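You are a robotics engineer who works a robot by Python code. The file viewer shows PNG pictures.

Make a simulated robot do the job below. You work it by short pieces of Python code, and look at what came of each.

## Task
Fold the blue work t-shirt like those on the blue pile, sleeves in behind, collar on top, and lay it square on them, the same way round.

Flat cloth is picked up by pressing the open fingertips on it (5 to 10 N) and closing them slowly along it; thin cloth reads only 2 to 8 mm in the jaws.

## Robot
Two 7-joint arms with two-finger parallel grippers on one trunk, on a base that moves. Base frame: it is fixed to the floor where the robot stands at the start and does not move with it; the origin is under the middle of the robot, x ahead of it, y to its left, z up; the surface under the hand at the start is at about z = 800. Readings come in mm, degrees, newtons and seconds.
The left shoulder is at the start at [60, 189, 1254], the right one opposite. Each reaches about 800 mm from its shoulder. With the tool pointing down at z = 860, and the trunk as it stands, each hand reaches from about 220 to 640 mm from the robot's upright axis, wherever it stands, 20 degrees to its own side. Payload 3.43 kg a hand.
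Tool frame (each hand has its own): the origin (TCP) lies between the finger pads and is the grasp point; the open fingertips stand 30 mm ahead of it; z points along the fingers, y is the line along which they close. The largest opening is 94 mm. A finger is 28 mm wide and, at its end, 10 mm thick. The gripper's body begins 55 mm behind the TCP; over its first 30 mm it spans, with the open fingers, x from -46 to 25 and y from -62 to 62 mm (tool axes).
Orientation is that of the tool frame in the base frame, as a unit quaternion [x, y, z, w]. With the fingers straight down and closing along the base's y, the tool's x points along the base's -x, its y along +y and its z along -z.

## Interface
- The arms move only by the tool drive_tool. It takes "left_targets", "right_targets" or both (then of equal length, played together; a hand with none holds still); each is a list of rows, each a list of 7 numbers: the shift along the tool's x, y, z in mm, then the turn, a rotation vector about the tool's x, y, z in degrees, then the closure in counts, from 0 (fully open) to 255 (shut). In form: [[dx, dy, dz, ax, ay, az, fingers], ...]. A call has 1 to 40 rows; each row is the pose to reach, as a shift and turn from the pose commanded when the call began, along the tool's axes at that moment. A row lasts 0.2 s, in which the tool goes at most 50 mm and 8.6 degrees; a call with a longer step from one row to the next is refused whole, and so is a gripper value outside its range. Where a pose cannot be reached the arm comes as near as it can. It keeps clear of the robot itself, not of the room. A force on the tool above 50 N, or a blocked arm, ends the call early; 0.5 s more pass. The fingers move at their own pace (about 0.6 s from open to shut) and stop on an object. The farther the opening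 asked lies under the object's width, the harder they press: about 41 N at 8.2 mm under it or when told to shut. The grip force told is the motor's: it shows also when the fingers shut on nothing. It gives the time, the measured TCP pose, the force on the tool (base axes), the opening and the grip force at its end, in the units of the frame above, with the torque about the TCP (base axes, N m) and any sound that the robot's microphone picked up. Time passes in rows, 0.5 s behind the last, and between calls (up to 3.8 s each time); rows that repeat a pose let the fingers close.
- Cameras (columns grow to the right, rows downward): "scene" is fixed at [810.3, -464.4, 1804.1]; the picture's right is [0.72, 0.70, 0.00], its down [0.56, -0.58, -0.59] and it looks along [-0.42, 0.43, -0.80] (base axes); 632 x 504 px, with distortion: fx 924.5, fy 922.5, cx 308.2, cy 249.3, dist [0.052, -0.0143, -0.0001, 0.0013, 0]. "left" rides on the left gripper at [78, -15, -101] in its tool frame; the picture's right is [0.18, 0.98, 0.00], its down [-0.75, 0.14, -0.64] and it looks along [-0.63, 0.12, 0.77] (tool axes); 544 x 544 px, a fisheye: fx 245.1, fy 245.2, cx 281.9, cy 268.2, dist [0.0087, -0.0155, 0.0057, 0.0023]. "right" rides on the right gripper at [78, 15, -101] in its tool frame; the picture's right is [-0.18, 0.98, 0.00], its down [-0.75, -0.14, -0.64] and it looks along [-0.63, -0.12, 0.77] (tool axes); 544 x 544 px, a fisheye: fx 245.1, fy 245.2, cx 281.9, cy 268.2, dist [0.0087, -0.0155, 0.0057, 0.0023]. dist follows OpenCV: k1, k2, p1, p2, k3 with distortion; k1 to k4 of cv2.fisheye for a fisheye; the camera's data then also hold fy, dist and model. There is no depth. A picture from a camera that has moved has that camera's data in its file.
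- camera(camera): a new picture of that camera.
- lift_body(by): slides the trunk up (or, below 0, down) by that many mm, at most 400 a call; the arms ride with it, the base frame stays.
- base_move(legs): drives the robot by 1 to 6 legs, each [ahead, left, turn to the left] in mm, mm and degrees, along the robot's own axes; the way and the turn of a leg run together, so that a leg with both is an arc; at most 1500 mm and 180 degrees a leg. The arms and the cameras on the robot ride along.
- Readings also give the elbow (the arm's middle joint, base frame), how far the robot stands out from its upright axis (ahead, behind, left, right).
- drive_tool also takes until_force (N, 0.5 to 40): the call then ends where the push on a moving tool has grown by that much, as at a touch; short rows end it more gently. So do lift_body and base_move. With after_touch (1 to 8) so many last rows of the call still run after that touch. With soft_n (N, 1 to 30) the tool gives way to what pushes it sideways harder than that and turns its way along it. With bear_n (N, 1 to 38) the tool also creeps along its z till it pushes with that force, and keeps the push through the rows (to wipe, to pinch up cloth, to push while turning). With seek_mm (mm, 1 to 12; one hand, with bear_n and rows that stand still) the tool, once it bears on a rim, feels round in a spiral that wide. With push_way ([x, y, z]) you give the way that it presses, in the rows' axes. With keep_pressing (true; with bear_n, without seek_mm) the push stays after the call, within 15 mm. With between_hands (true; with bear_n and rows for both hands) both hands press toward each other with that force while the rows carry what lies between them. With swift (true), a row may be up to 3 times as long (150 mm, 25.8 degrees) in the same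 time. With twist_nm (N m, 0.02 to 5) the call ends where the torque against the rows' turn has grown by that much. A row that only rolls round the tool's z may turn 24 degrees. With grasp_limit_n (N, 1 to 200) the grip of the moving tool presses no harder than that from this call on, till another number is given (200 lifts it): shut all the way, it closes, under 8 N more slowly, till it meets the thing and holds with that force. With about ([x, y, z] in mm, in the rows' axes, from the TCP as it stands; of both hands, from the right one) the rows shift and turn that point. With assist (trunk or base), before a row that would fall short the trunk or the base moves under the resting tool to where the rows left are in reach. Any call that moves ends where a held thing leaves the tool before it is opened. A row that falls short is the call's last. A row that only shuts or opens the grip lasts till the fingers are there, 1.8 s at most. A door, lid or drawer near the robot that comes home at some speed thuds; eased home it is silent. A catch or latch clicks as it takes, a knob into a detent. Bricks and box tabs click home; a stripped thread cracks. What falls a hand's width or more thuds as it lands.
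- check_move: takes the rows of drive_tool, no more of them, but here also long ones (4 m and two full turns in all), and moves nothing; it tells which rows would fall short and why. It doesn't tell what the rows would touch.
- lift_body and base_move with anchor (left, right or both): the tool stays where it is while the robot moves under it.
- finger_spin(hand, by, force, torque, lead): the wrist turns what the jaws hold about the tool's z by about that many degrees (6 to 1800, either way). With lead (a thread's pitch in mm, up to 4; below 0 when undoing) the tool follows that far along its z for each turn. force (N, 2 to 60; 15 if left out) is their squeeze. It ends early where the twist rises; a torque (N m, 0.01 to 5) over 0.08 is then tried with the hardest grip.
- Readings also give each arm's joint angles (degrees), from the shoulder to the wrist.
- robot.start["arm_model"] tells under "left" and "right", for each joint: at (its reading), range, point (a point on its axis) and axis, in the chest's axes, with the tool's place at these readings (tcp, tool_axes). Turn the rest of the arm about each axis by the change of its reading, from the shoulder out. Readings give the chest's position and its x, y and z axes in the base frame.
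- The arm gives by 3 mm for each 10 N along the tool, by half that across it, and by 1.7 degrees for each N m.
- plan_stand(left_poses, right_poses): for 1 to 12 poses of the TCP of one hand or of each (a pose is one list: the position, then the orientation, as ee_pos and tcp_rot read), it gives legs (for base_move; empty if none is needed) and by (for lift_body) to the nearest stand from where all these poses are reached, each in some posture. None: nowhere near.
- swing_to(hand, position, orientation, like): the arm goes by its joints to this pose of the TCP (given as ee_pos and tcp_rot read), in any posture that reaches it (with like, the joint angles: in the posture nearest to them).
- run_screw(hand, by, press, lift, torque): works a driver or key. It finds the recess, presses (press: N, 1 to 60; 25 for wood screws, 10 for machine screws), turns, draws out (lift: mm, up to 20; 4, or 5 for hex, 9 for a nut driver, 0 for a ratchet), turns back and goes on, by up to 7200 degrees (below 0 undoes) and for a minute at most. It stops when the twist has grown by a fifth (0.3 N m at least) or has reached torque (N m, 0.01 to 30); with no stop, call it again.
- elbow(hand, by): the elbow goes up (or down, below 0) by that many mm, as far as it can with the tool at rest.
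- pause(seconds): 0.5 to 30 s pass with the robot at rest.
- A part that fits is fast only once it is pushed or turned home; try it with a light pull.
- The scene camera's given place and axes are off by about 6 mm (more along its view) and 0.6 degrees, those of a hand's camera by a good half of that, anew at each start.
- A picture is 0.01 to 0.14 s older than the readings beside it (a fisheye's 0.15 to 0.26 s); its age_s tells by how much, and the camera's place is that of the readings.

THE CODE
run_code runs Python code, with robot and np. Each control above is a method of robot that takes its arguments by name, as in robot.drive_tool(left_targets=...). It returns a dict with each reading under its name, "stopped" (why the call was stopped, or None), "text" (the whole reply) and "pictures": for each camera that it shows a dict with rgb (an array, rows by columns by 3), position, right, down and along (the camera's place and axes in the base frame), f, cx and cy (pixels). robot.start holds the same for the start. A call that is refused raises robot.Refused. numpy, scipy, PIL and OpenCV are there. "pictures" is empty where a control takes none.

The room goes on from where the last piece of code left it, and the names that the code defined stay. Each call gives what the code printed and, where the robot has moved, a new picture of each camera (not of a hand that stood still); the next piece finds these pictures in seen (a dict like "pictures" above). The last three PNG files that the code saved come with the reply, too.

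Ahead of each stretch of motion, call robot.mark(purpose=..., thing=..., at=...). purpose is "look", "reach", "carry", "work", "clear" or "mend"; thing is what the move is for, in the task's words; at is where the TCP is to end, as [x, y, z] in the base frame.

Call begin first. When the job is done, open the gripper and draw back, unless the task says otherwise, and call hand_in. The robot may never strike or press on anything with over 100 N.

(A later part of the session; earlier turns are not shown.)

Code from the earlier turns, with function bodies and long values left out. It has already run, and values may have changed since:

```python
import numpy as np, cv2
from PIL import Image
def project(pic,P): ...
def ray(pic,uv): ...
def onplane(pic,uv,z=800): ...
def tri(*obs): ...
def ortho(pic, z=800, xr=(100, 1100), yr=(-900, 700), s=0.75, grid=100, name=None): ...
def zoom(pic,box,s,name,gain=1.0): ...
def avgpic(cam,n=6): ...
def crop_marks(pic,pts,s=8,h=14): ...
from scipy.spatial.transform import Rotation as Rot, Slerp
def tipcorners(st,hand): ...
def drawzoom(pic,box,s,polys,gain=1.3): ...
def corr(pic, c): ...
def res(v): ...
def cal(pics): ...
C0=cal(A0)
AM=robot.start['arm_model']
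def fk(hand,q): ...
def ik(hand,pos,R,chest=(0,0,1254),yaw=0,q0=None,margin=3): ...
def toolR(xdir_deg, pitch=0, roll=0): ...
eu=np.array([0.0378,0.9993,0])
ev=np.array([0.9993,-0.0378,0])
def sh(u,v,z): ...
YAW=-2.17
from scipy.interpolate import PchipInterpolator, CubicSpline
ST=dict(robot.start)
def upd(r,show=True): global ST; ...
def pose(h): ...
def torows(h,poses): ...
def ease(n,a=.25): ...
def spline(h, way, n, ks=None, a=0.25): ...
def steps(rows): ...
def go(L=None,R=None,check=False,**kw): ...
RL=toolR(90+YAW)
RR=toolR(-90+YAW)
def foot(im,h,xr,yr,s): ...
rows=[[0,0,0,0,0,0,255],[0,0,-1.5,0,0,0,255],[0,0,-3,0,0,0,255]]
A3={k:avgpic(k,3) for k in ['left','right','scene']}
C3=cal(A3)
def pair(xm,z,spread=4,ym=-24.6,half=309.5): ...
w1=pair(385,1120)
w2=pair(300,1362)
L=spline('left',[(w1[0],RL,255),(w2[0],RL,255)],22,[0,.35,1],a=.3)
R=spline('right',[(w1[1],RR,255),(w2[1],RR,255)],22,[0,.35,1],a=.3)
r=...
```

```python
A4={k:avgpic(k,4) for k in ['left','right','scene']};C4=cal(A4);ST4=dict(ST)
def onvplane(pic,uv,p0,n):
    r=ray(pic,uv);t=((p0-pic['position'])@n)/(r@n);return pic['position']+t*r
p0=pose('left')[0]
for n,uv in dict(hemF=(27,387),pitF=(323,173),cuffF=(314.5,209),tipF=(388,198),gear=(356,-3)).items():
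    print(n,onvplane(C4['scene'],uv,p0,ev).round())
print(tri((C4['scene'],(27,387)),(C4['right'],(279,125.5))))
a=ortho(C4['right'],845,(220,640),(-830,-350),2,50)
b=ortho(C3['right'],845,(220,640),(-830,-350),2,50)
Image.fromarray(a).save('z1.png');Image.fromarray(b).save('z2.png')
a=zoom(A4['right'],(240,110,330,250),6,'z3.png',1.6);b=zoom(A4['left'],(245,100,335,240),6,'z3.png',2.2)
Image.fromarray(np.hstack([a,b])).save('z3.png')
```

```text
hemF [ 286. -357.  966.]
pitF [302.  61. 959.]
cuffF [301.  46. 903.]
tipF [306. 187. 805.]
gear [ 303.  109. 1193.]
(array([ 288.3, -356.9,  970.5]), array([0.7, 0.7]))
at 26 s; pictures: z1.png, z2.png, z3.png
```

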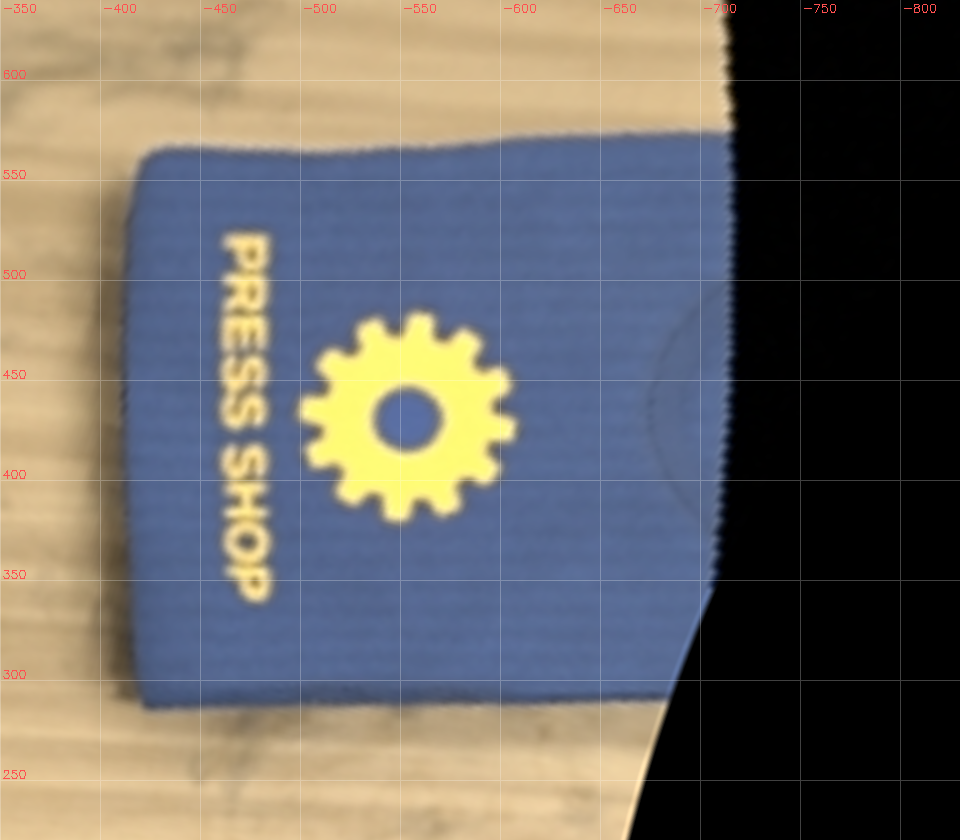

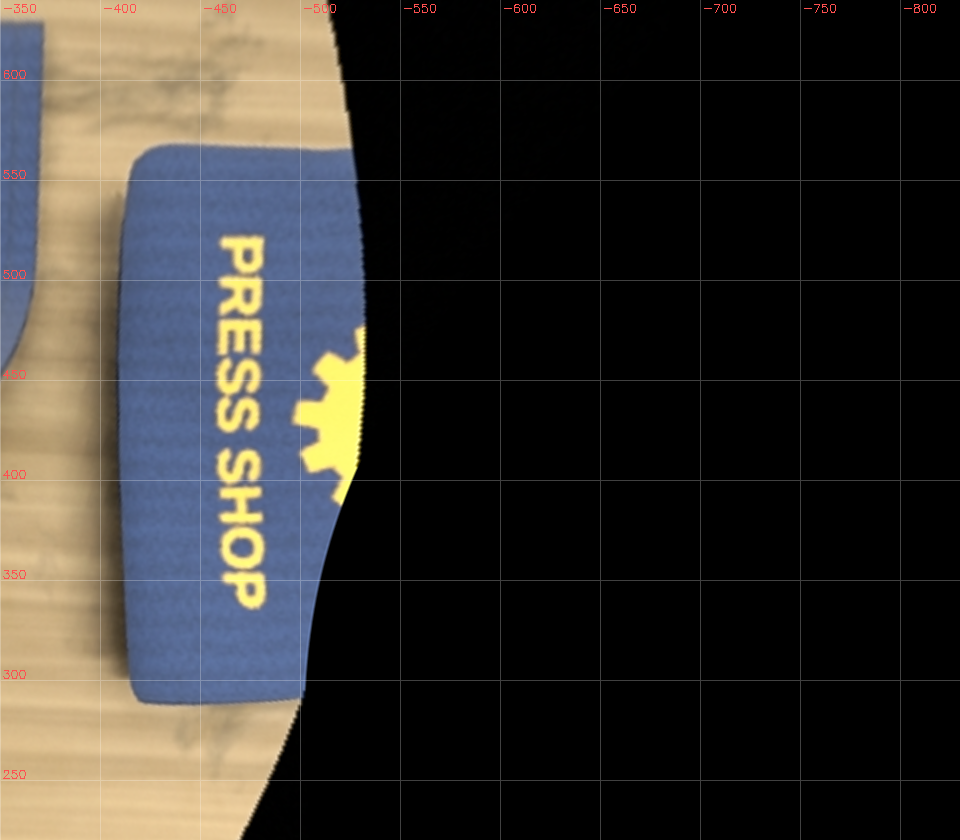

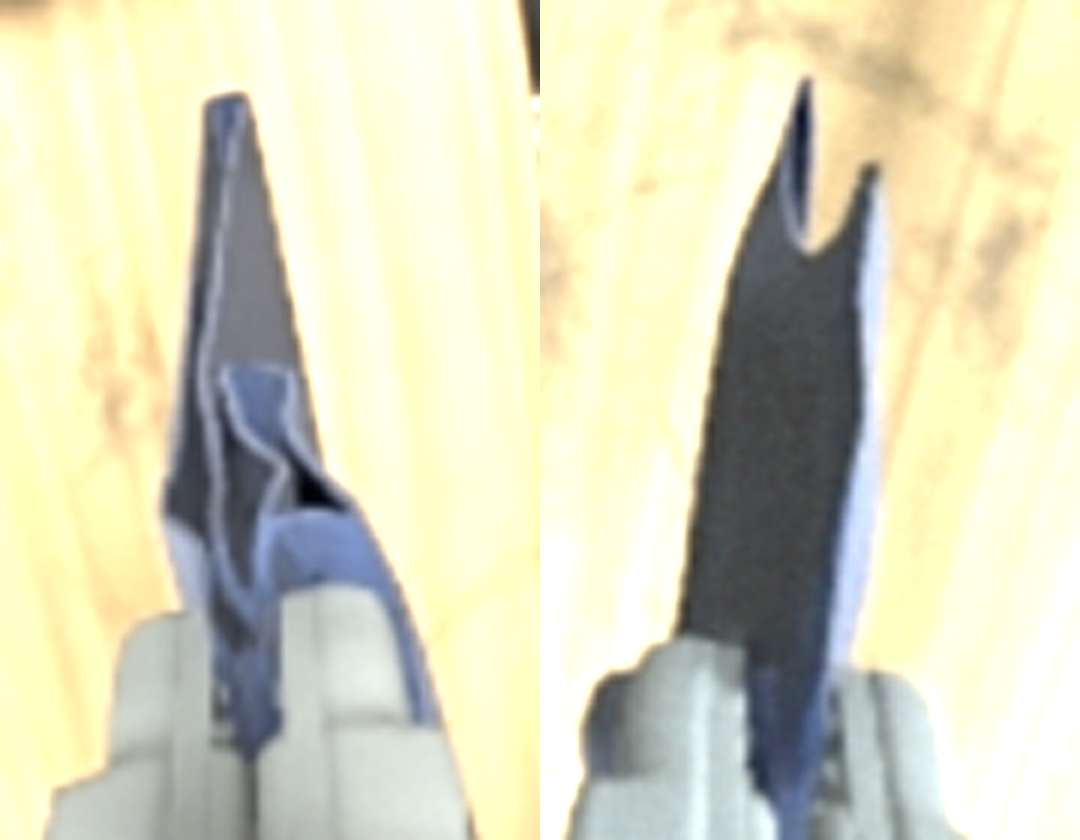

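```python
for uv in [(290.5,113),(301.5,127),(289.5,142)]:
    print(uv,tri((C4['scene'],(388,198)),(C4['left'],uv)))
    print('   ',[onplane(C4['left'],uv,z).round() for z in (830,1000,1120,1200,1300)])
for P in [(306,187,826),(320,187,826),(305,187,1120),(305,290,1000),(310,290,1295),(310,345,1295),(310,345,1145)]:
    print(P,project(C4['left'],np.array(P,float)).round(1))
def tippose(xt,zt,pitch,spread=4):
    # fingertips' place -> TCP poses of both hands
    out=[]
    for P,yaw in zip(pair(xt,zt,spread),(90,-90)):
        R=Rot.from_euler('z',YAW,degrees=True).as_matrix()@toolR(yaw,pitch)
        out.append((P-30*R[:,2],R,255))
    return out
W=[tippose(365,1300,0),tippose(490,1180,6),tippose(605,1062,15)]
ks=[0,.19,.61,1]
L=spline('left',[w[0] for w in W],24,ks,a=.2);R=spline('right',[w[1] for w in W],24,ks,a=.2)
r=go(L,R,check=True)
```

```text
(290.5, 113) (array([295. , 289.7, 698.5]), array([53.7, 53.7]))
    [array([331., 331., 830.]), array([ 322.,  341., 1000.]), array([ 316.,  348., 1120.]), array([ 312.,  353., 1200.]), array([ 306.,  359., 1300.])]
(301.5, 127) (array([325.9, 255.5, 755.3]), array([57.4, 57.4]))
    [array([363., 299., 830.]), array([ 346.,  318., 1000.]), array([ 333.,  331., 1120.]), array([ 325.,  340., 1200.]), array([ 315.,  351., 1300.])]
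(289.5, 142) (array([317.4, 226. , 771.8]), array([32.8, 32.8]))
    [array([340., 255., 830.]), array([ 329.,  286., 1000.]), array([ 321.,  307., 1120.]), array([ 316.,  322., 1200.]), array([ 309.,  340., 1300.])]
(306, 187, 826) [272.2 164.6]
(320, 187, 826) [277.5 165.3]
(305, 187, 1120) [266.8 216.1]
(305, 290, 1000) [276.8 138. ]
(310, 290, 1295) [279.7 206.1]
(310, 345, 1295) [292.1 133.5]
(310, 345, 1145) [286.3 116. ]
{'left_targets': (24, (np.float64(20.3), np.float64(1.1))), 'right_targets': (24, (np.float64(20.4), np.float64(1.1)))}
every row is in reach
at 26 s; pictures: scene
```

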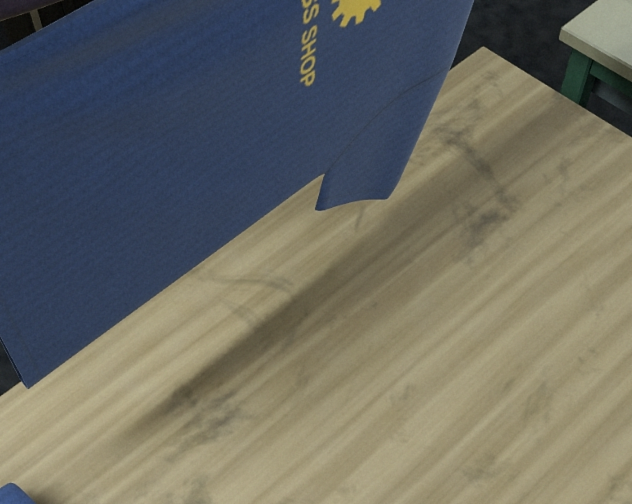

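```python
W=[tippose(383,1291,0),tippose(500,1180,6),tippose(603,1064,15)]
ks=[0,.23,.62,1]
L=spline('left',[w[0] for w in W],26,ks,a=.2);R=spline('right',[w[1] for w in W],26,ks,a=.2)
robot.mark(purpose='work',thing='blue work t-shirt, lay the far sleeve and side face down',at=list(map(float,W[-1][0][0])))
r=go(L,R)
```

```text
{'left_targets': (26, (np.float64(18.6), np.float64(1.1))), 'right_targets': (26, (np.float64(18.6), np.float64(1.1)))}
t 31.4 stopped None base [-0.5, -0.8, -0.1] chest [4.1, -0.2, 1417.7]
  left [607.7, 289.8, 1093.7] F [-0.2, -1.5, -0.8] open 7.1 g 5.9 q [11.7, 62.3, 19.8, 58.3, 7.7, 25.3, -110.5]
  right [585.0, -336.7, 1093.4] F [0.0, 1.3, -0.8] open 4.8 g 40.9 q [17.3, 59.8, 21.8, 60.9, 10.0, 23.3, -114.1]
at 31 s; pictures: scene, right, left
```

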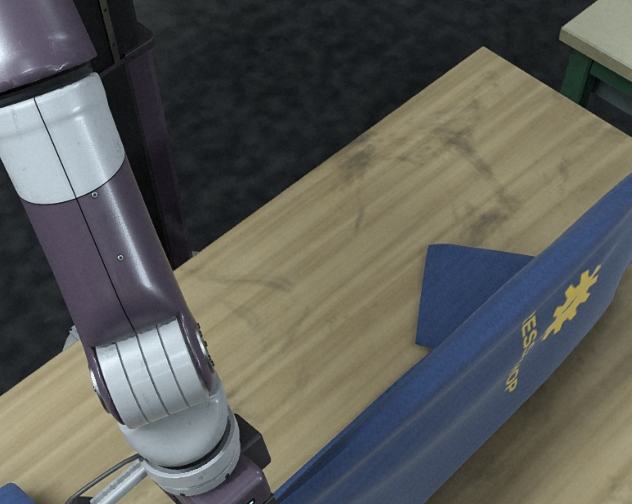

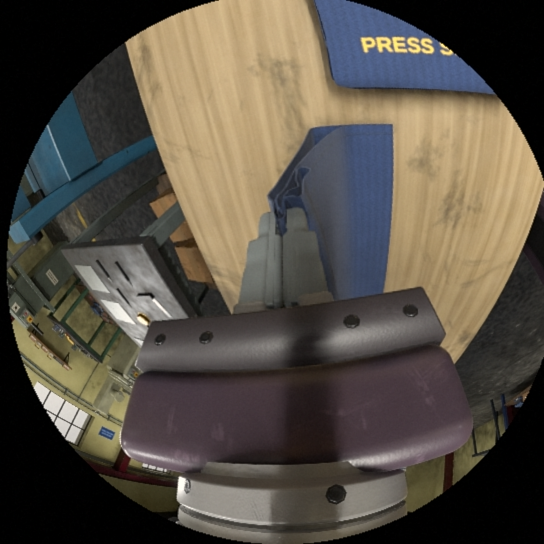

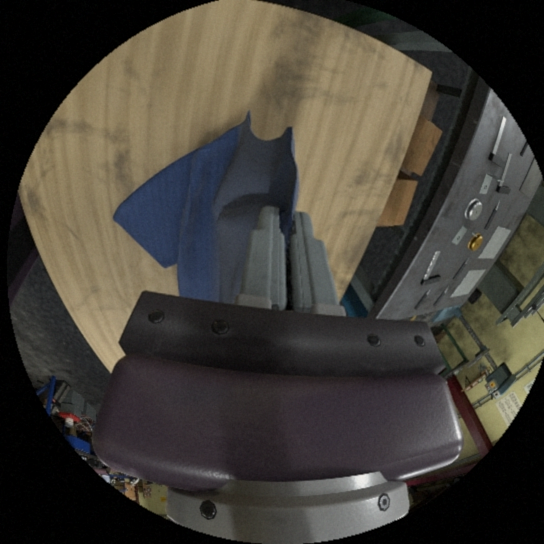

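```python
A5={k:avgpic(k,4) for k in ['left','right','scene']};C5=cal(A5);ST5=dict(ST)
xr=(280,720)
a=ortho(C5['left'],802,xr,(-50,400),1.5,50);b=ortho(C5['right'],802,xr,(-450,0),1.5,50)
Image.fromarray(np.clip(np.hstack([a*1.6,b*1.2]),0,255).astype(np.uint8)).save('z1.png')
ortho(C5['scene'],802,xr,(-400,400),1.5,50,name='z2.png')
a=zoom(A5['right'],(240,100,410,320),4,'z3.png',1.6);b=zoom(A5['left'],(100,100,330,320),4,'z3.png',2.2)
Image.fromarray(np.hstack([a,b])).save('z3.png')
```

```text
at 32 s; pictures: z1.png, z2.png, z3.png
```

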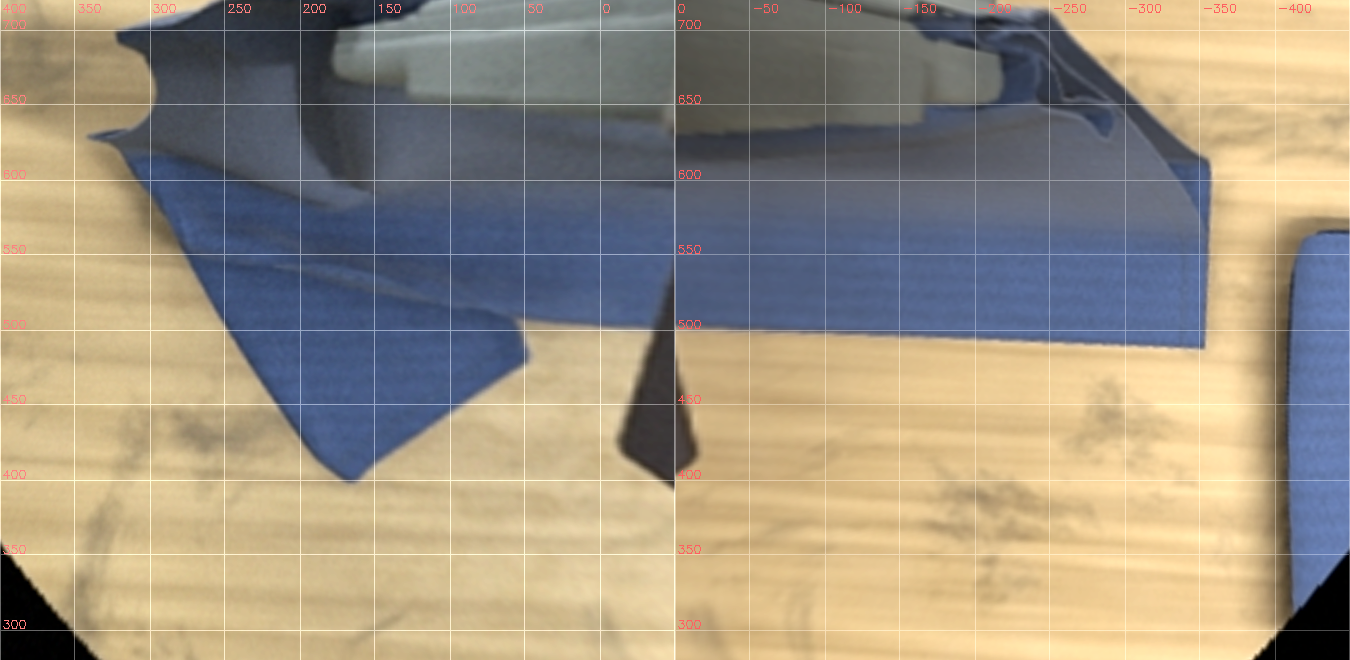

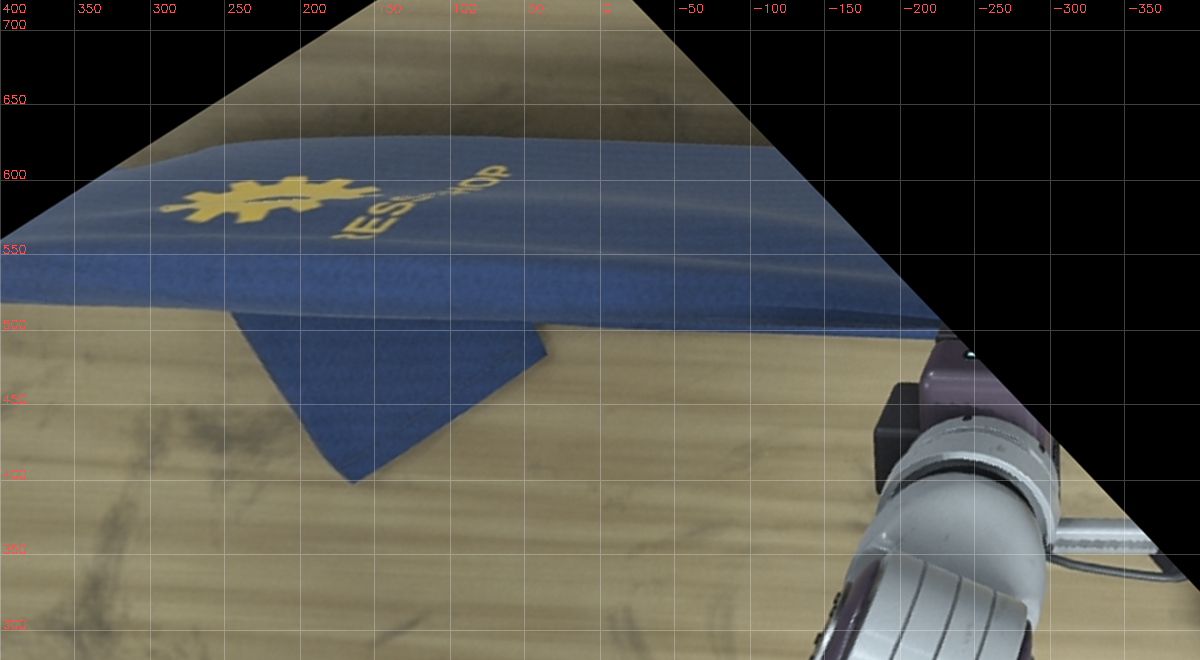

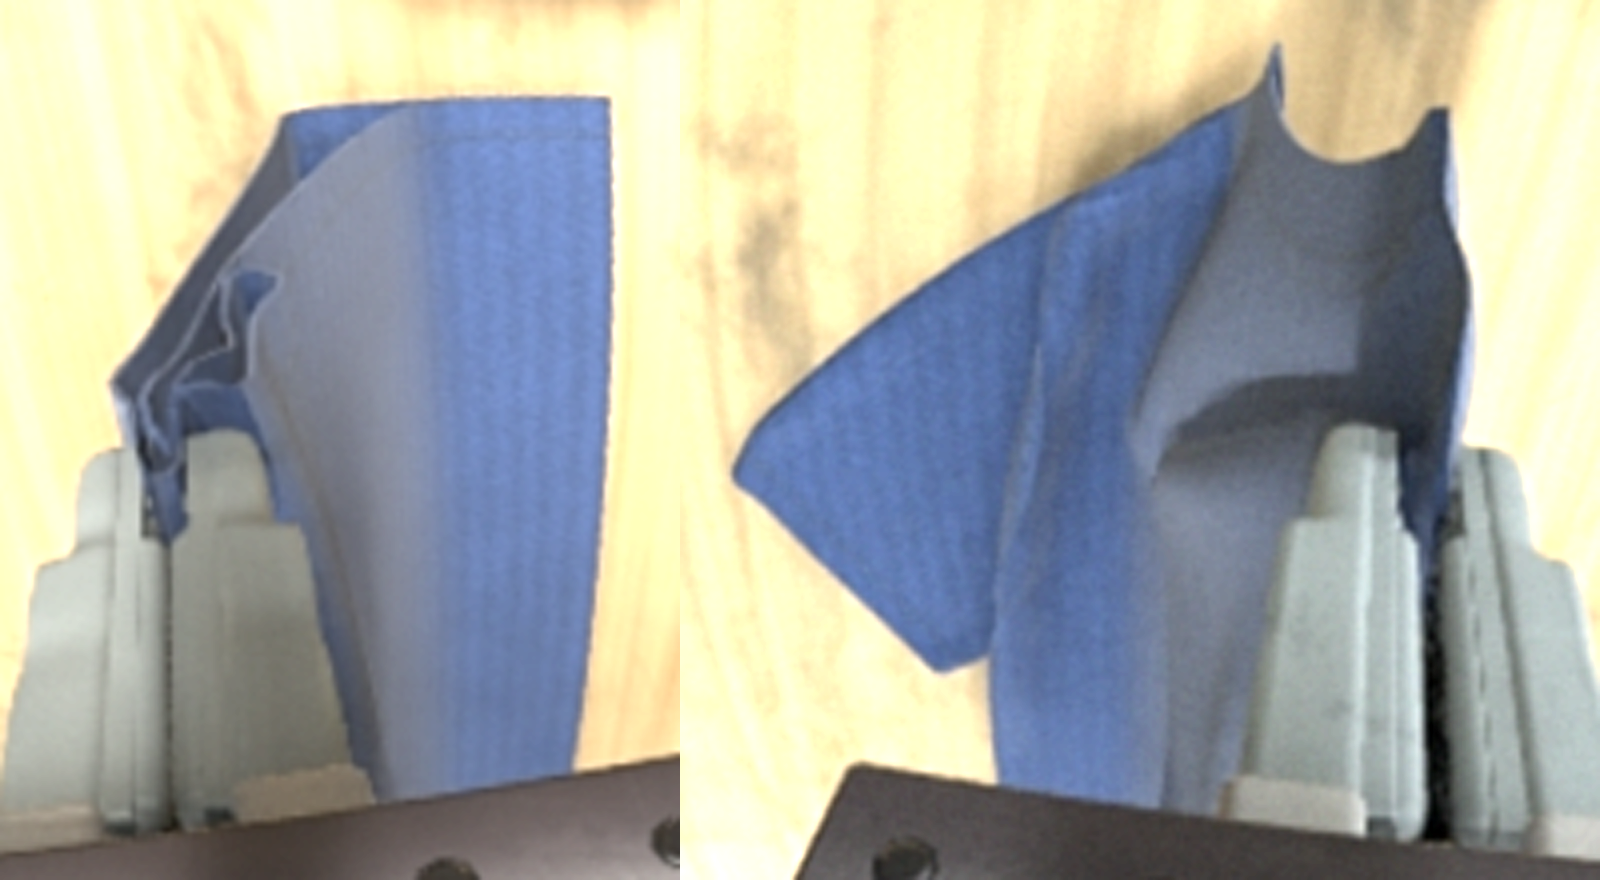

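```python
W=[tippose(555,1031,18),tippose(490,957,27),tippose(402,866,43),tippose(355,823,50,3)]
ks=[0,.17,.45,.82,1]
L=spline('left',[w[0] for w in W],26,ks,a=.2);R=spline('right',[w[1] for w in W],26,ks,a=.2)
r=go(L,R,check=True)
if 'every row' in r['text']:
    robot.mark(purpose='work',thing='blue work t-shirt, fold the front over both sides and sleeves',at=list(map(float,W[-1][0][0])))
    r=go(L,R)
```

```text
{'left_targets': (26, (np.float64(16.7), np.float64(1.9))), 'right_targets': (26, (np.float64(16.7), np.float64(1.9)))}
left hand would fall short: row 13, 14, 15, 16, 17, 18, 19, 20, 21, 22, 23, 24, 25, 26 (row 13: joint 3, 7 at its end (1 is at the shoulder); short by 17.0 mm and 2.0 degrees; another posture of the arm reaches the last pose; with assist the robot looks for a place from which the rows are in reach)
right hand would fall short: row 12, 13, 14, 15, 16, 17, 18, 19, 20, 21, 22, 23, 24, 25, 26 (row 12: joint 3, 7 at its end (1 is at the shoulder); short by 10.0 mm and 1.0 degrees; another posture of the arm reaches the last pose; with assist the robot looks for a place from which the rows are in reach)
at 32 s; pictures: scene
```

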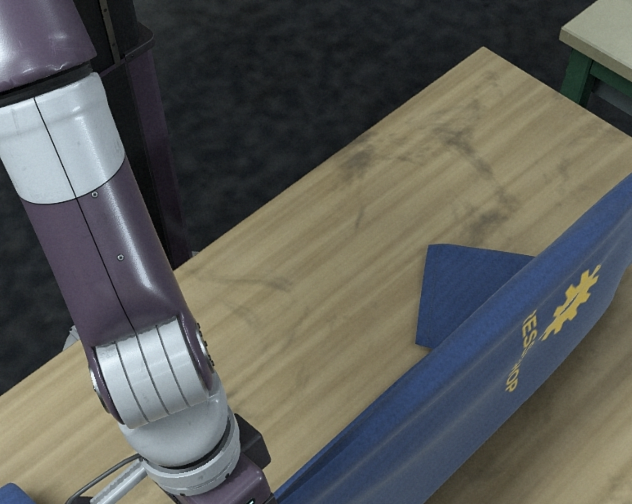

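```python
def shoulder(h):
    c=np.array(ST['chest position']);Ax=np.array(ST['chest axes']).T
    return c+Ax@np.array([59,189 if h=='left' else -189,0])
def lean(R0,pitch,head):
    a=np.radians(head);ax=np.array([np.sin(a),-np.cos(a),0])
    return Rot.from_rotvec(ax*np.radians(pitch)).as_matrix()@R0
ks=[0,.17,.45,.82,1]
tx=[603,555,490,402,355];tz=[1064,1031,957,866,823];tp=[15,19,31,45,50];tw=[0,1,1,.35,0]
n=26;s=ease(n,.2)
L=[];R=[]
for si in s:
    x,z,p,w=[float(PchipInterpolator(ks,a)(si)) for a in (tx,tz,tp,tw)]
    for h,P,R0,out in zip(('left','right'),pair(x,z,4-si),(RL,RR),(L,R)):
        d=P-shoulder(h);hd=np.degrees(np.arctan2(d[1],d[0]))
        Rm=lean(R0,p,YAW+w*(hd-YAW));out.append((P-30*Rm[:,2],Rm,255))
r=go(L,R,check=True)
for h,Pth in(('left',L),('right',R)):
    q=ST[h+'_joint angles']
    for i in range(0,n):
        q,e=ik(h,Pth[i][0],Pth[i][1],ST['chest position'],q0=q)
        if i%3==1:print(h,i,q.round(),round(e,1))
```

```text
{'left_targets': (26, (np.float64(17.0), np.float64(2.1))), 'right_targets': (26, (np.float64(17.0), np.float64(2.1)))}
every row is in reach
left 1 [  12.   61.   22.   60.    8.   22. -111.] 0.0
left 4 [  11.   57.   28.   68.    1.    9. -104.] 0.0
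left 7 [  12.   56.   35.   73.    0.   -7. -104.] 0.0
left 10 [  13.   58.   42.   74.    0.  -24. -105.] 0.0
left 13 [  14.   64.   47.   73.   -1.  -39. -105.] 0.0
left 16 [  18.   72.   51.   68.   -8.  -51. -103.] 0.0
left 19 [  25.   82.   52.   62.  -17.  -60. -103.] 0.0
left 22 [  35.   93.   50.   55.  -28.  -64. -104.] 0.0
left 25 [  41.   99.   48.   51.  -35.  -64. -104.] 0.0
right 1 [  17.   58.   24.   63.    9.   20. -114.] 0.0
right 4 [  17.   55.   30.   71.    2.    7. -107.] 0.0
right 7 [  18.   54.   37.   75.   -0.   -9. -106.] 0.0
right 10 [  19.   58.   43.   76.   -0.  -26. -107.] 0.0
right 13 [  21.   63.   48.   74.   -2.  -40. -107.] 0.0
right 16 [  27.   72.   51.   69.   -9.  -52. -106.] 0.0
right 19 [  36.   82.   52.   62.  -21.  -60. -106.] 0.0
right 22 [  48.   94.   49.   55.  -35.  -62. -106.] 0.0
right 25 [  55.   99.   46.   52.  -44.  -61. -105.] 0.0
at 32 s; pictures: scene
```

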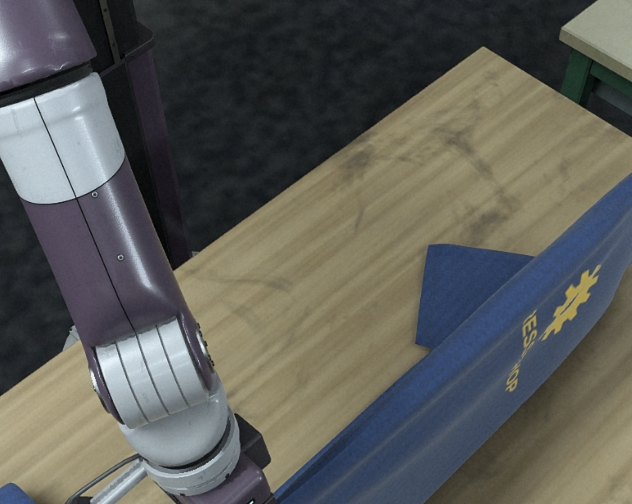

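```python
robot.mark(purpose='work',thing='blue work t-shirt, fold the front over both sides and sleeves',at=list(map(float,L[-1][0])))
r=go(L,R)
```

```text
{'left_targets': (26, (np.float64(17.0), np.float64(2.1))), 'right_targets': (26, (np.float64(17.0), np.float64(2.1)))}
t 37.9 stopped None base [-0.5, -0.8, -0.1] chest [1.3, -0.2, 1420.2]
  left [345.1, 287.1, 840.9] F [0.1, -1.1, -0.3] open 6.8 g 4.6 q [39.1, 101.0, 44.1, 53.7, -33.5, -65.3, -103.5]
  right [321.2, -335.1, 841.1] F [0.2, 0.6, 0.0] open 4.4 g 40.9 q [53.7, 100.9, 43.2, 53.2, -42.8, -62.2, -105.4]
at 38 s; pictures: scene, right, left
```

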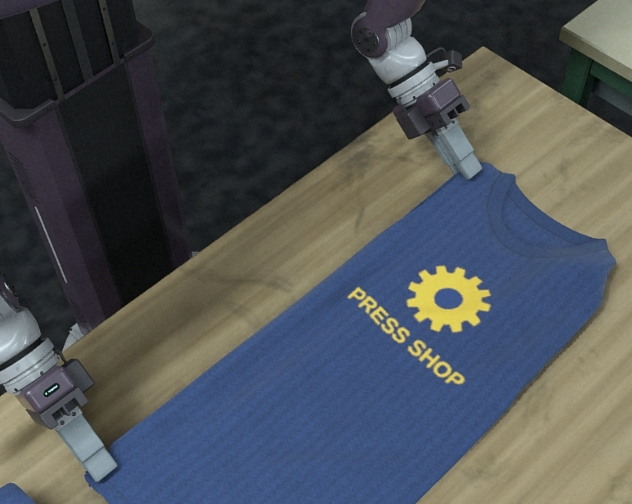

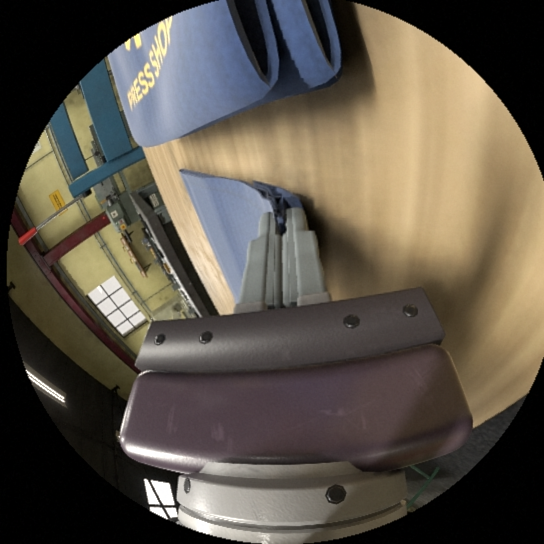

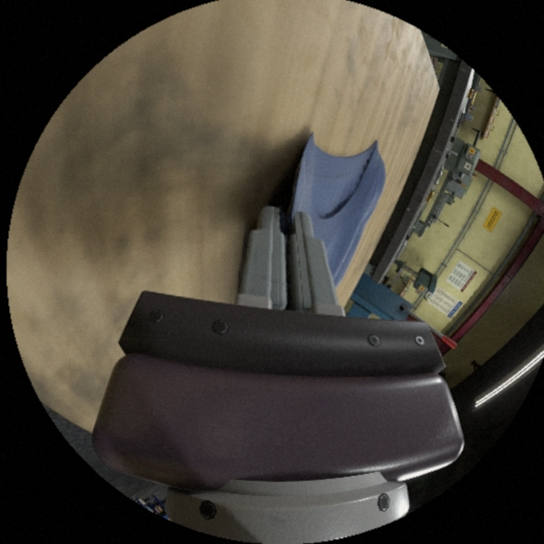

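```python
A6={k:avgpic(k,4) for k in ['left','right','scene']};C6=cal(A6);ST6=dict(ST)
im=ortho(C6['scene'],810,(250,700),(-420,400),1.6,50)
Image.fromarray(np.clip(im*1.4,0,255).astype(np.uint8)).save('z1.png')
print(onplane(C6['right'],(181,170),806))
zoom(A6['right'],(160,140,340,300),6,'z3.png',1.4)
```

```text
[ 599.60285942 -356.6961726   806.        ]
at 38 s; pictures: z1.png, z3.png
```

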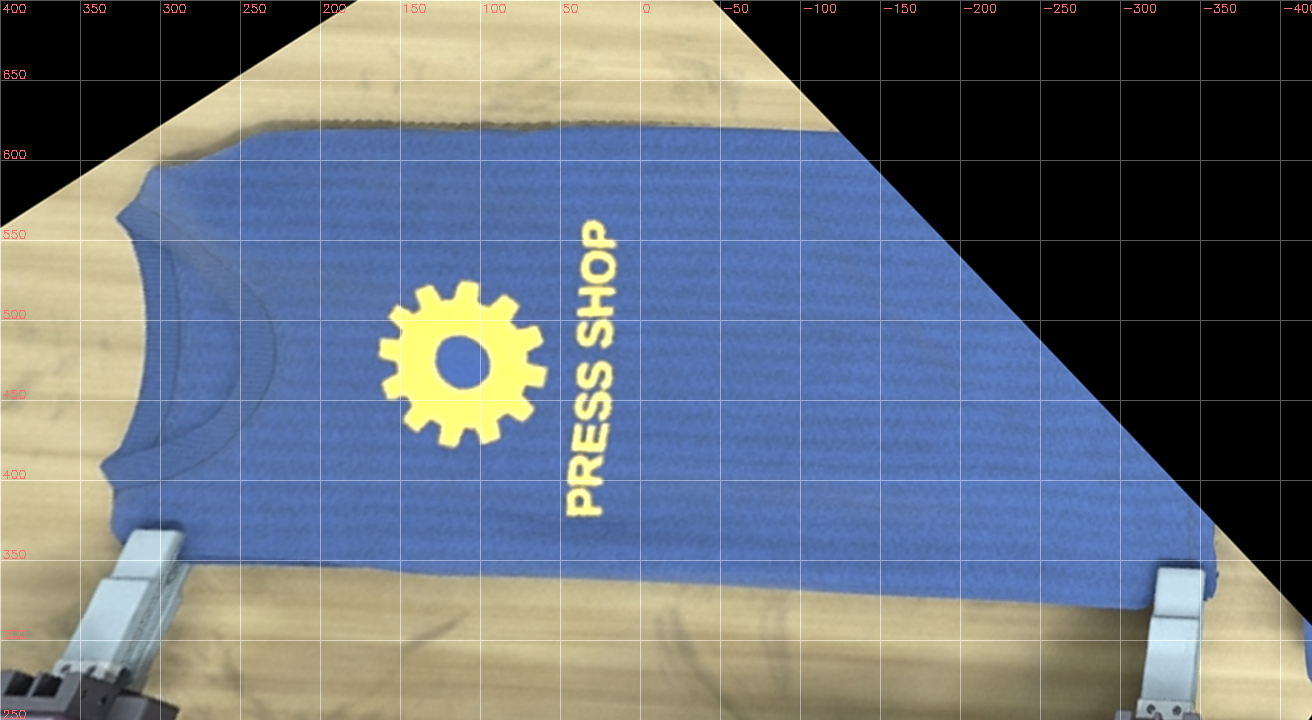

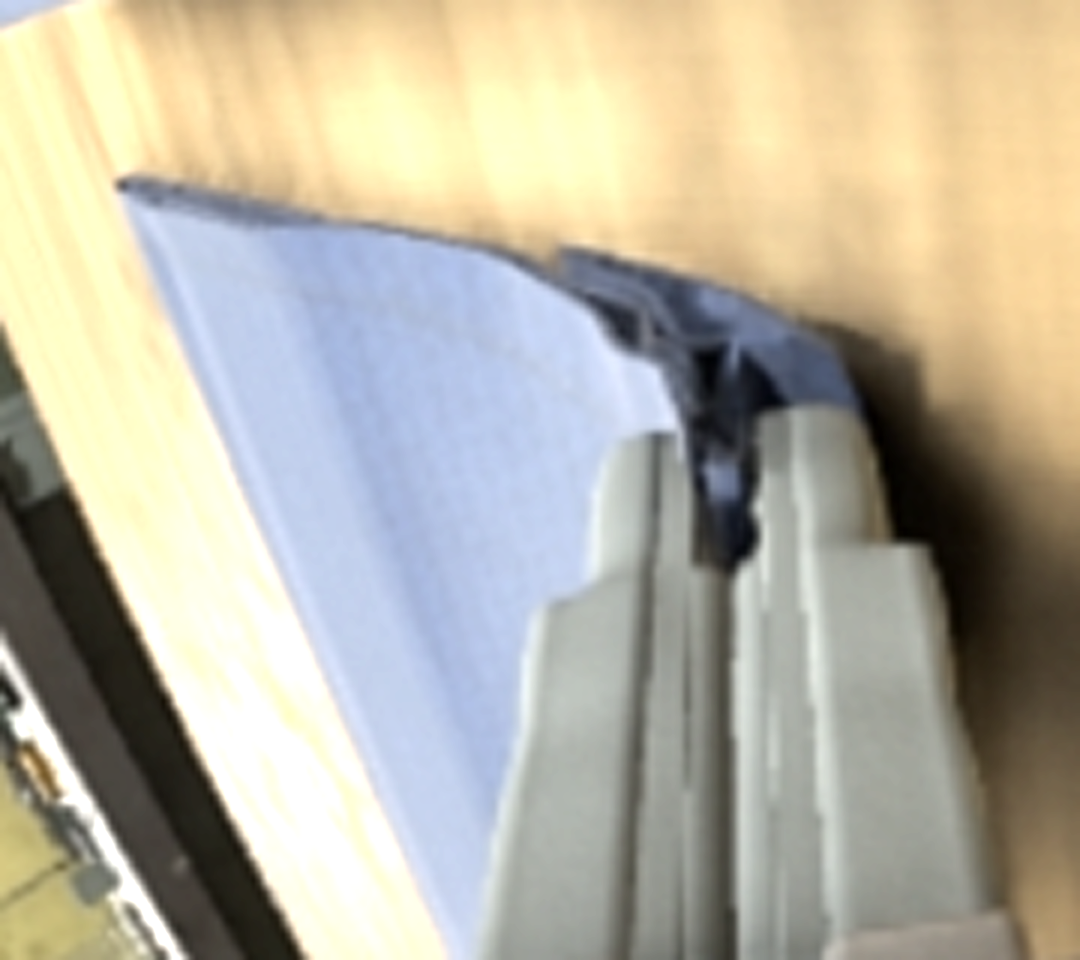

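```python
print(ST['stands out'],ST['trunk travel left (down, up)'])
# fast arm model with capsules
def rotm(a,th):
    K=np.array([[0,-a[2],a[1]],[a[2],0,-a[0]],[-a[1],a[0],0]]);return np.eye(3)+np.sin(th)*K+(1-np.cos(th))*K@K
MD={h:dict(ax=np.array([np.array(a)/np.linalg.norm(a) for a in AM[h]['axis']]),pt=np.array(AM[h]['point']),at=np.array(AM[h]['at']),rg=np.array(AM[h]['range']),tcp=np.array(AM[h]['tcp']),T=np.array(AM[h]['tool_axes']).T) for h in AM}
def fkj(h,q):
    m=MD[h];R=np.eye(3);t=np.zeros(3);pts=[];axs=[]
    for i in range(7):
        p=m['pt'][i];pts.append(R@p+t);axs.append(R@m['ax'][i])
        Ri=rotm(m['ax'][i],np.radians(q[i]-m['at'][i]));t=R@(p-Ri@p)+t;R=R@Ri
    return R@m['tcp']+t,R@m['T'],np.array(pts),np.array(axs)
def ik2(h,p,Rt,q,it=25,mg=4):
    m=MD[h];q=np.array(q,float);lo=m['rg'][:,0]+mg;hi=m['rg'][:,1]-mg
    for k in range(it):
        a,B,pts,axs=fkj(h,q)
        e=np.r_[p-a,200*cv2.Rodrigues(Rt@B.T)[0].ravel()]
        if np.linalg.norm(e)<.3:break
        J=np.vstack([np.cross(axs,a-pts).T,200*axs.T])
        free=np.ones(7,bool)
        for _ in range(3):
            Jf=J*free;dq=np.degrees(Jf.T@np.linalg.solve(Jf@Jf.T+60*np.eye(6),e))
            bad=((q<=lo+1e-6)&(dq<0))|((q>=hi-1e-6)&(dq>0))
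            if not bad.any():break
            free&=~bad
        dq*=min(1,15/max(abs(dq).max(),1e-9));q=np.clip(q+dq,lo,hi)
    a,B,pts,axs=fkj(h,q)
    return q,np.linalg.norm(np.r_[p-a,200*cv2.Rodrigues(Rt@B.T)[0].ravel()]),np.vstack([pts,a])
def clear(Pl,Pr):
    def samp(P): return np.vstack([np.linspace(P[i],P[i+1],6) for i in range(1,7)])
    return np.linalg.norm(samp(Pl)[:,None]-samp(Pr)[None],axis=-1).min()
def tostand(S,p,R):
    Rc=rotm([0,0,1],np.radians(S[2]));return Rc.T@(p-[S[0],S[1],S[3]]),Rc.T@R
def evalpath(S,PL,PR,ql,qr,verbose=False):
    E=0;Cm=1e9
    for i,(a,b) in enumerate(zip(PL,PR)):
        ql,el,Pl=ik2('left',*tostand(S,a[0],a[1]),ql,40 if i==0 else 15);qr,er,Pr=ik2('right',*tostand(S,b[0],b[1]),qr,40 if i==0 else 15)
        c=clear(Pl,Pr);E=max(E,el,er);Cm=min(Cm,c)
        if verbose:print(i,ql.round(),round(el),qr.round(),round(er),round(c))
    return round(E,1),round(Cm)
def laypath(far,roll_end,roll0=0,n=7):
    PL=[];PR=[]
    for s in np.linspace(0,1,n):
        y=-765+324*s;z=1205-335*s;ro=-(roll0+(roll_end-roll0)*s)
        Rn=toolR(180,0,ro);Rf=toolR(0,0,ro)
        N=(np.array([323,y,z])-30*Rn[:,2],Rn);Fp=(np.array([538,y,z])-30*Rf[:,2],Rf)
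        PL.append(Fp if far=='left' else N);PR.append(N if far=='left' else Fp)
    return PL,PR
import itertools,time
t0=time.time()
for far,yaws in(('right',(0,20,35,50)),('left',(0,-20,-35,-50))):
    PL,PR=laypath(far,10,10,5)
    for yaw in yaws:
        best=[]
        for yb,cz in itertools.product(range(-760,-440,50),(1300,1360,1415)):
            qn=[-20,20,25,100,0,25,20];qf=[-10,40,25,70,0,30,-150]
            e,c=evalpath((20,yb,yaw,cz),PL,PR,*( (qf,qn) if far=='left' else (qn,qf)))
            best.append((e+max(0,130-c),e,c,yb,cz))
        print(far,yaw,[tuple(map(float,b[1:])) for b in sorted(best)[:3]])
print(time.time()-t0)
```

```text
[380.0, 230.0, 400.0, 440.0] [-990.0, 0.0]
right 0 [(23.5, 86.0, -560.0, 1300.0), (43.3, 104.0, -610.0, 1300.0), (14.0, 70.0, -510.0, 1360.0)]
right 20 [(11.8, 102.0, -610.0, 1360.0), (33.4, 122.0, -660.0, 1360.0), (5.5, 90.0, -560.0, 1415.0)]
right 35 [(24.0, 127.0, -710.0, 1360.0), (2.4, 102.0, -660.0, 1360.0), (15.7, 108.0, -660.0, 1415.0)]
right 50 [(17.8, 124.0, -760.0, 1360.0), (32.4, 127.0, -760.0, 1415.0), (0.0, 94.0, -710.0, 1360.0)]
left 0 [(34.2, 68.0, -510.0, 1415.0), (35.5, 66.0, -560.0, 1415.0), (44.0, 72.0, -610.0, 1415.0)]
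left -20 [(19.7, 109.0, -460.0, 1415.0), (30.4, 100.0, -510.0, 1415.0), (29.6, 99.0, -460.0, 1360.0)]
left -35 [(26.2, 124.0, -460.0, 1300.0), (25.9, 122.0, -460.0, 1360.0), (26.9, 121.0, -460.0, 1415.0)]
left -50 [(35.3, 133.0, -460.0, 1415.0), (29.5, 103.0, -510.0, 1415.0), (35.4, 101.0, -460.0, 1360.0)]
2.97159481048584
at 38 s; pictures: none, as the robot has not moved
```

```python
pic=C6['scene']
def vline(uvs):
    return [(onplane(pic,uv,z)[:2]).round() for uv in uvs for z in (700,900)]
im=drawzoom(pic,(0,0,260,380),3,[np.array([[x,y,600],[x,y,1250]]) for x,y in [(40,-80),(40,80),(80,-80),(80,80)]],2.0)
Image.fromarray(im).save('z1.png')
im=ortho(C4['right'],800,(-300,400),(-500,300),1.2,50);Image.fromarray(np.clip(im*1.8,0,255).astype(np.uint8)).save('z2.png')
im=ortho(C0['right'],799,(0,1100),(-1700,-300),.7,100);Image.fromarray(im).save('z3.png')
```

```text
at 38 s; pictures: z1.png, z2.png, z3.png
```

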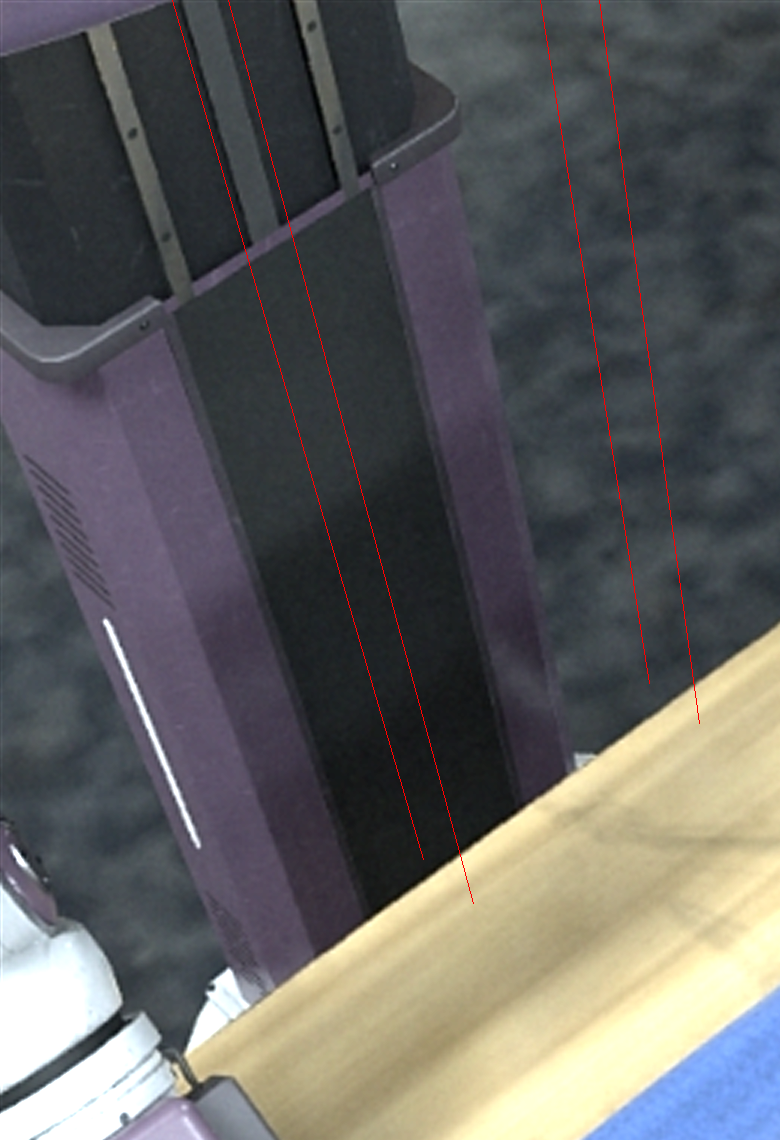

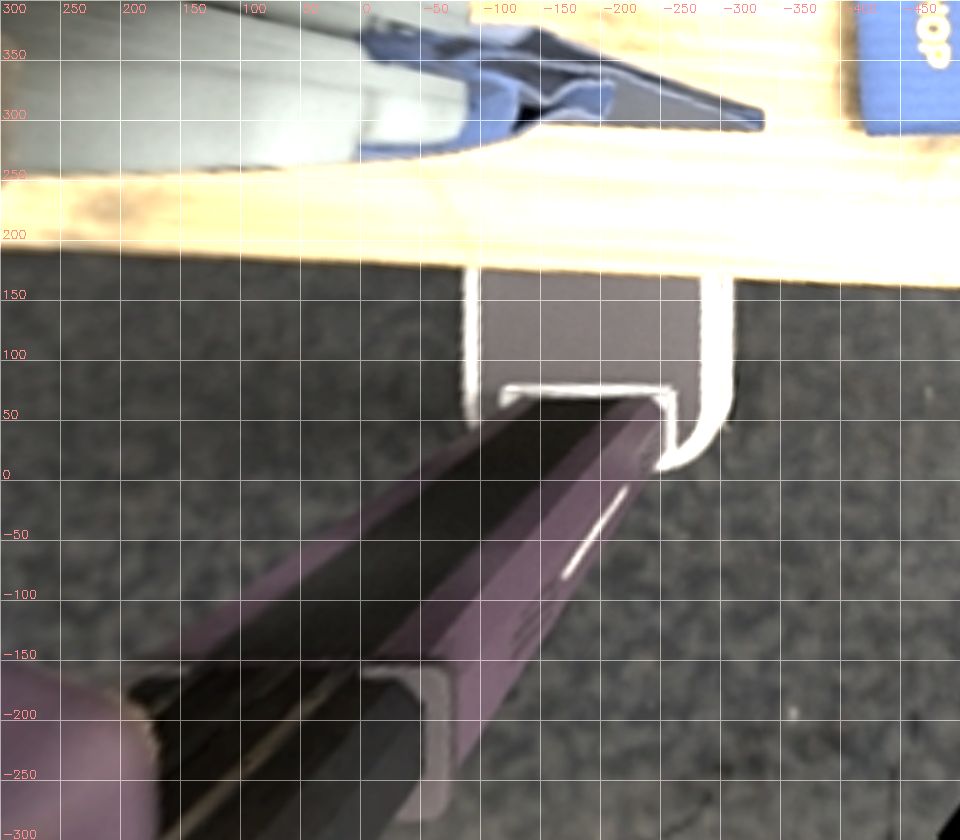

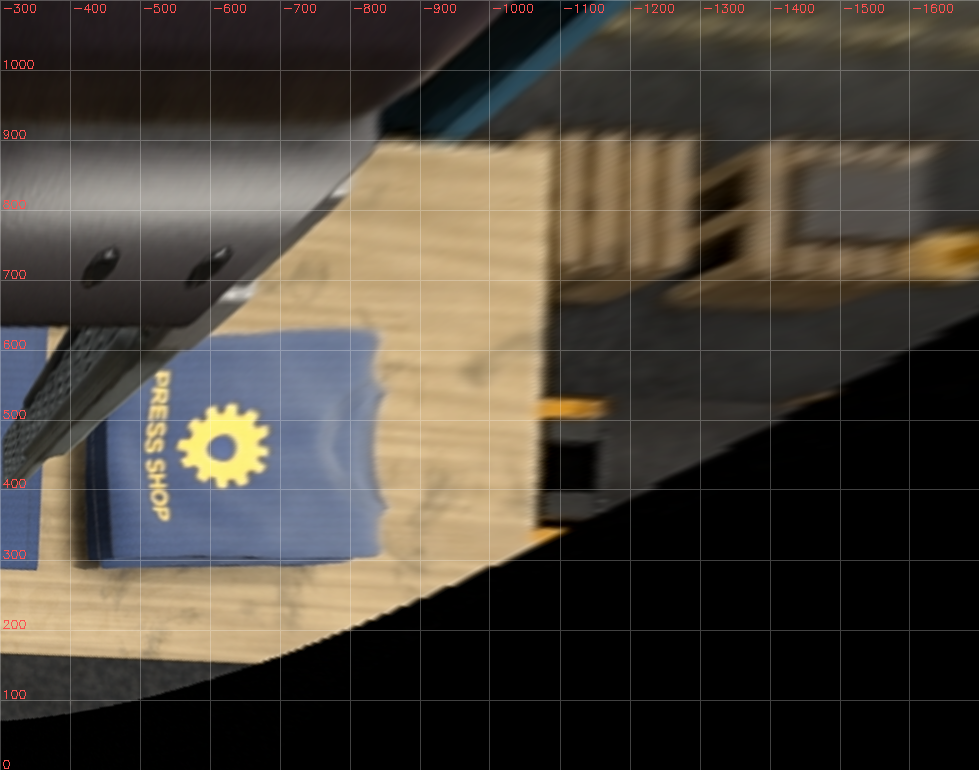

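```python
def laypath2(far,rl,rr,pn,pf=0,n=5,xn=323,xf=538):
    PL=[];PR=[]
    for s in np.linspace(0,1,n):
        y=-765+324*s;z=1205-335*s
        for h,ro,out in(('left',rl,PL),('right',rr,PR)):
            r_=ro[0]+(ro[1]-ro[0])*s
            Rm=toolR(0,pf,r_) if h==far else toolR(180,pn,r_)
            out.append((np.array([xf if h==far else xn,y,z])-30*Rm[:,2],Rm))
    return PL,PR
t0=time.time()
qn=[-20,20,25,100,0,25,20];qf=[-10,40,25,70,0,30,-150]
for far,yaws in(('right',(0,15,30)),('left',(0,-15,-30))):
  for xb in (60,120):
    for yaw in yaws:
        best=[]
        for rl,rr in [((-10,-10),(-10,-10)),((-20,-25),(0,0)),((0,0),(0,0))]:
            PL,PR=laypath2(far,rl,rr,0)
            for yb,cz in itertools.product(range(-720,-400,50),(1330,1415)):
                e,c=evalpath((xb,yb,yaw,cz),PL,PR,*( (qf,qn) if far=='left' else (qn,qf)))
                best.append((float(2*e+max(0,160-c)),float(e),float(c),yb,cz,rl,rr))
        print(far,xb,yaw,[b[1:] for b in sorted(best)[:2]])
print(time.time()-t0)
```

```text
right 60 0 [(12.3, 148.0, -620, 1330, (-20, -25), (0, 0)), (31.9, 180.0, -670, 1330, (-20, -25), (0, 0))]
right 60 15 [(2.0, 175.0, -670, 1330, (-20, -25), (0, 0)), (23.1, 192.0, -720, 1330, (-20, -25), (0, 0))]
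right 60 30 [(0.2, 173.0, -720, 1330, (-20, -25), (0, 0)), (6.0, 134.0, -670, 1415, (-20, -25), (0, 0))]
right 120 0 [(5.3, 191.0, -670, 1330, (-20, -25), (0, 0)), (8.2, 147.0, -620, 1415, (-20, -25), (0, 0))]
right 120 15 [(0.2, 170.0, -670, 1415, (-20, -25), (0, 0)), (1.1, 185.0, -720, 1330, (-20, -25), (0, 0))]
right 120 30 [(0.3, 166.0, -720, 1415, (-20, -25), (0, 0)), (0.2, 139.0, -720, 1330, (-20, -25), (0, 0))]
left 60 0 [(13.5, 85.0, -670, 1415, (0, 0), (0, 0)), (12.0, 81.0, -620, 1415, (0, 0), (0, 0))]
left 60 -15 [(3.0, 121.0, -620, 1415, (0, 0), (0, 0)), (5.1, 110.0, -570, 1415, (0, 0), (0, 0))]
left 60 -30 [(0.2, 132.0, -520, 1415, (0, 0), (0, 0)), (0.2, 125.0, -570, 1415, (0, 0), (0, 0))]
left 120 0 [(0.8, 109.0, -620, 1415, (0, 0), (0, 0)), (8.3, 105.0, -570, 1415, (0, 0), (0, 0))]
left 120 -15 [(0.3, 121.0, -570, 1415, (0, 0), (0, 0)), (4.2, 112.0, -520, 1415, (0, 0), (0, 0))]
left 120 -30 [(1.0, 128.0, -470, 1415, (0, 0), (0, 0)), (17.9, 155.0, -420, 1415, (-10, -10), (-10, -10))]
7.426794052124023
at 38 s; pictures: none, as the robot has not moved
```

```python
def P7(p,R): return [*map(float,p),*map(float,Rot.from_matrix(R).as_quat())]
PL,PR=laypath2('right',(-20,-25),(0,-5),0,n=3)
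r=robot.plan_stand(left_poses=[P7(*a) for a in PL],right_poses=[P7(*a) for a in PR]);print(r['text'])
r=robot.plan_stand(left_poses=[P7((586,-37,832),toolR(0)),P7((586,-37,1200),toolR(0))],right_poses=[P7((369,-29,832),toolR(180)),P7((369,-29,1200),toolR(180))]);print(r['text'])
r=robot.plan_stand(left_poses=[P7((760,190,832),toolR(180))],right_poses=[P7((760,-190,832),toolR(180))]);print(r['text'])
r=robot.plan_stand(left_poses=[P7((760,-450,832),toolR(180))],right_poses=[P7((760,-830,832),toolR(180))]);print(r['text'])
```

```text
legs: [[150.0, -300.0, 0.0], [0.0, 0.0, -30.0]]
by: 0.0
legs: [[150.0, -150.0, 0.0]]
by: -100.0
legs: [[225.0, 0.0, 0.0]]
by: -400.0
legs: [[225.0, -600.0, 0.0]]
by: -300.0
at 38 s; pictures: scene
```

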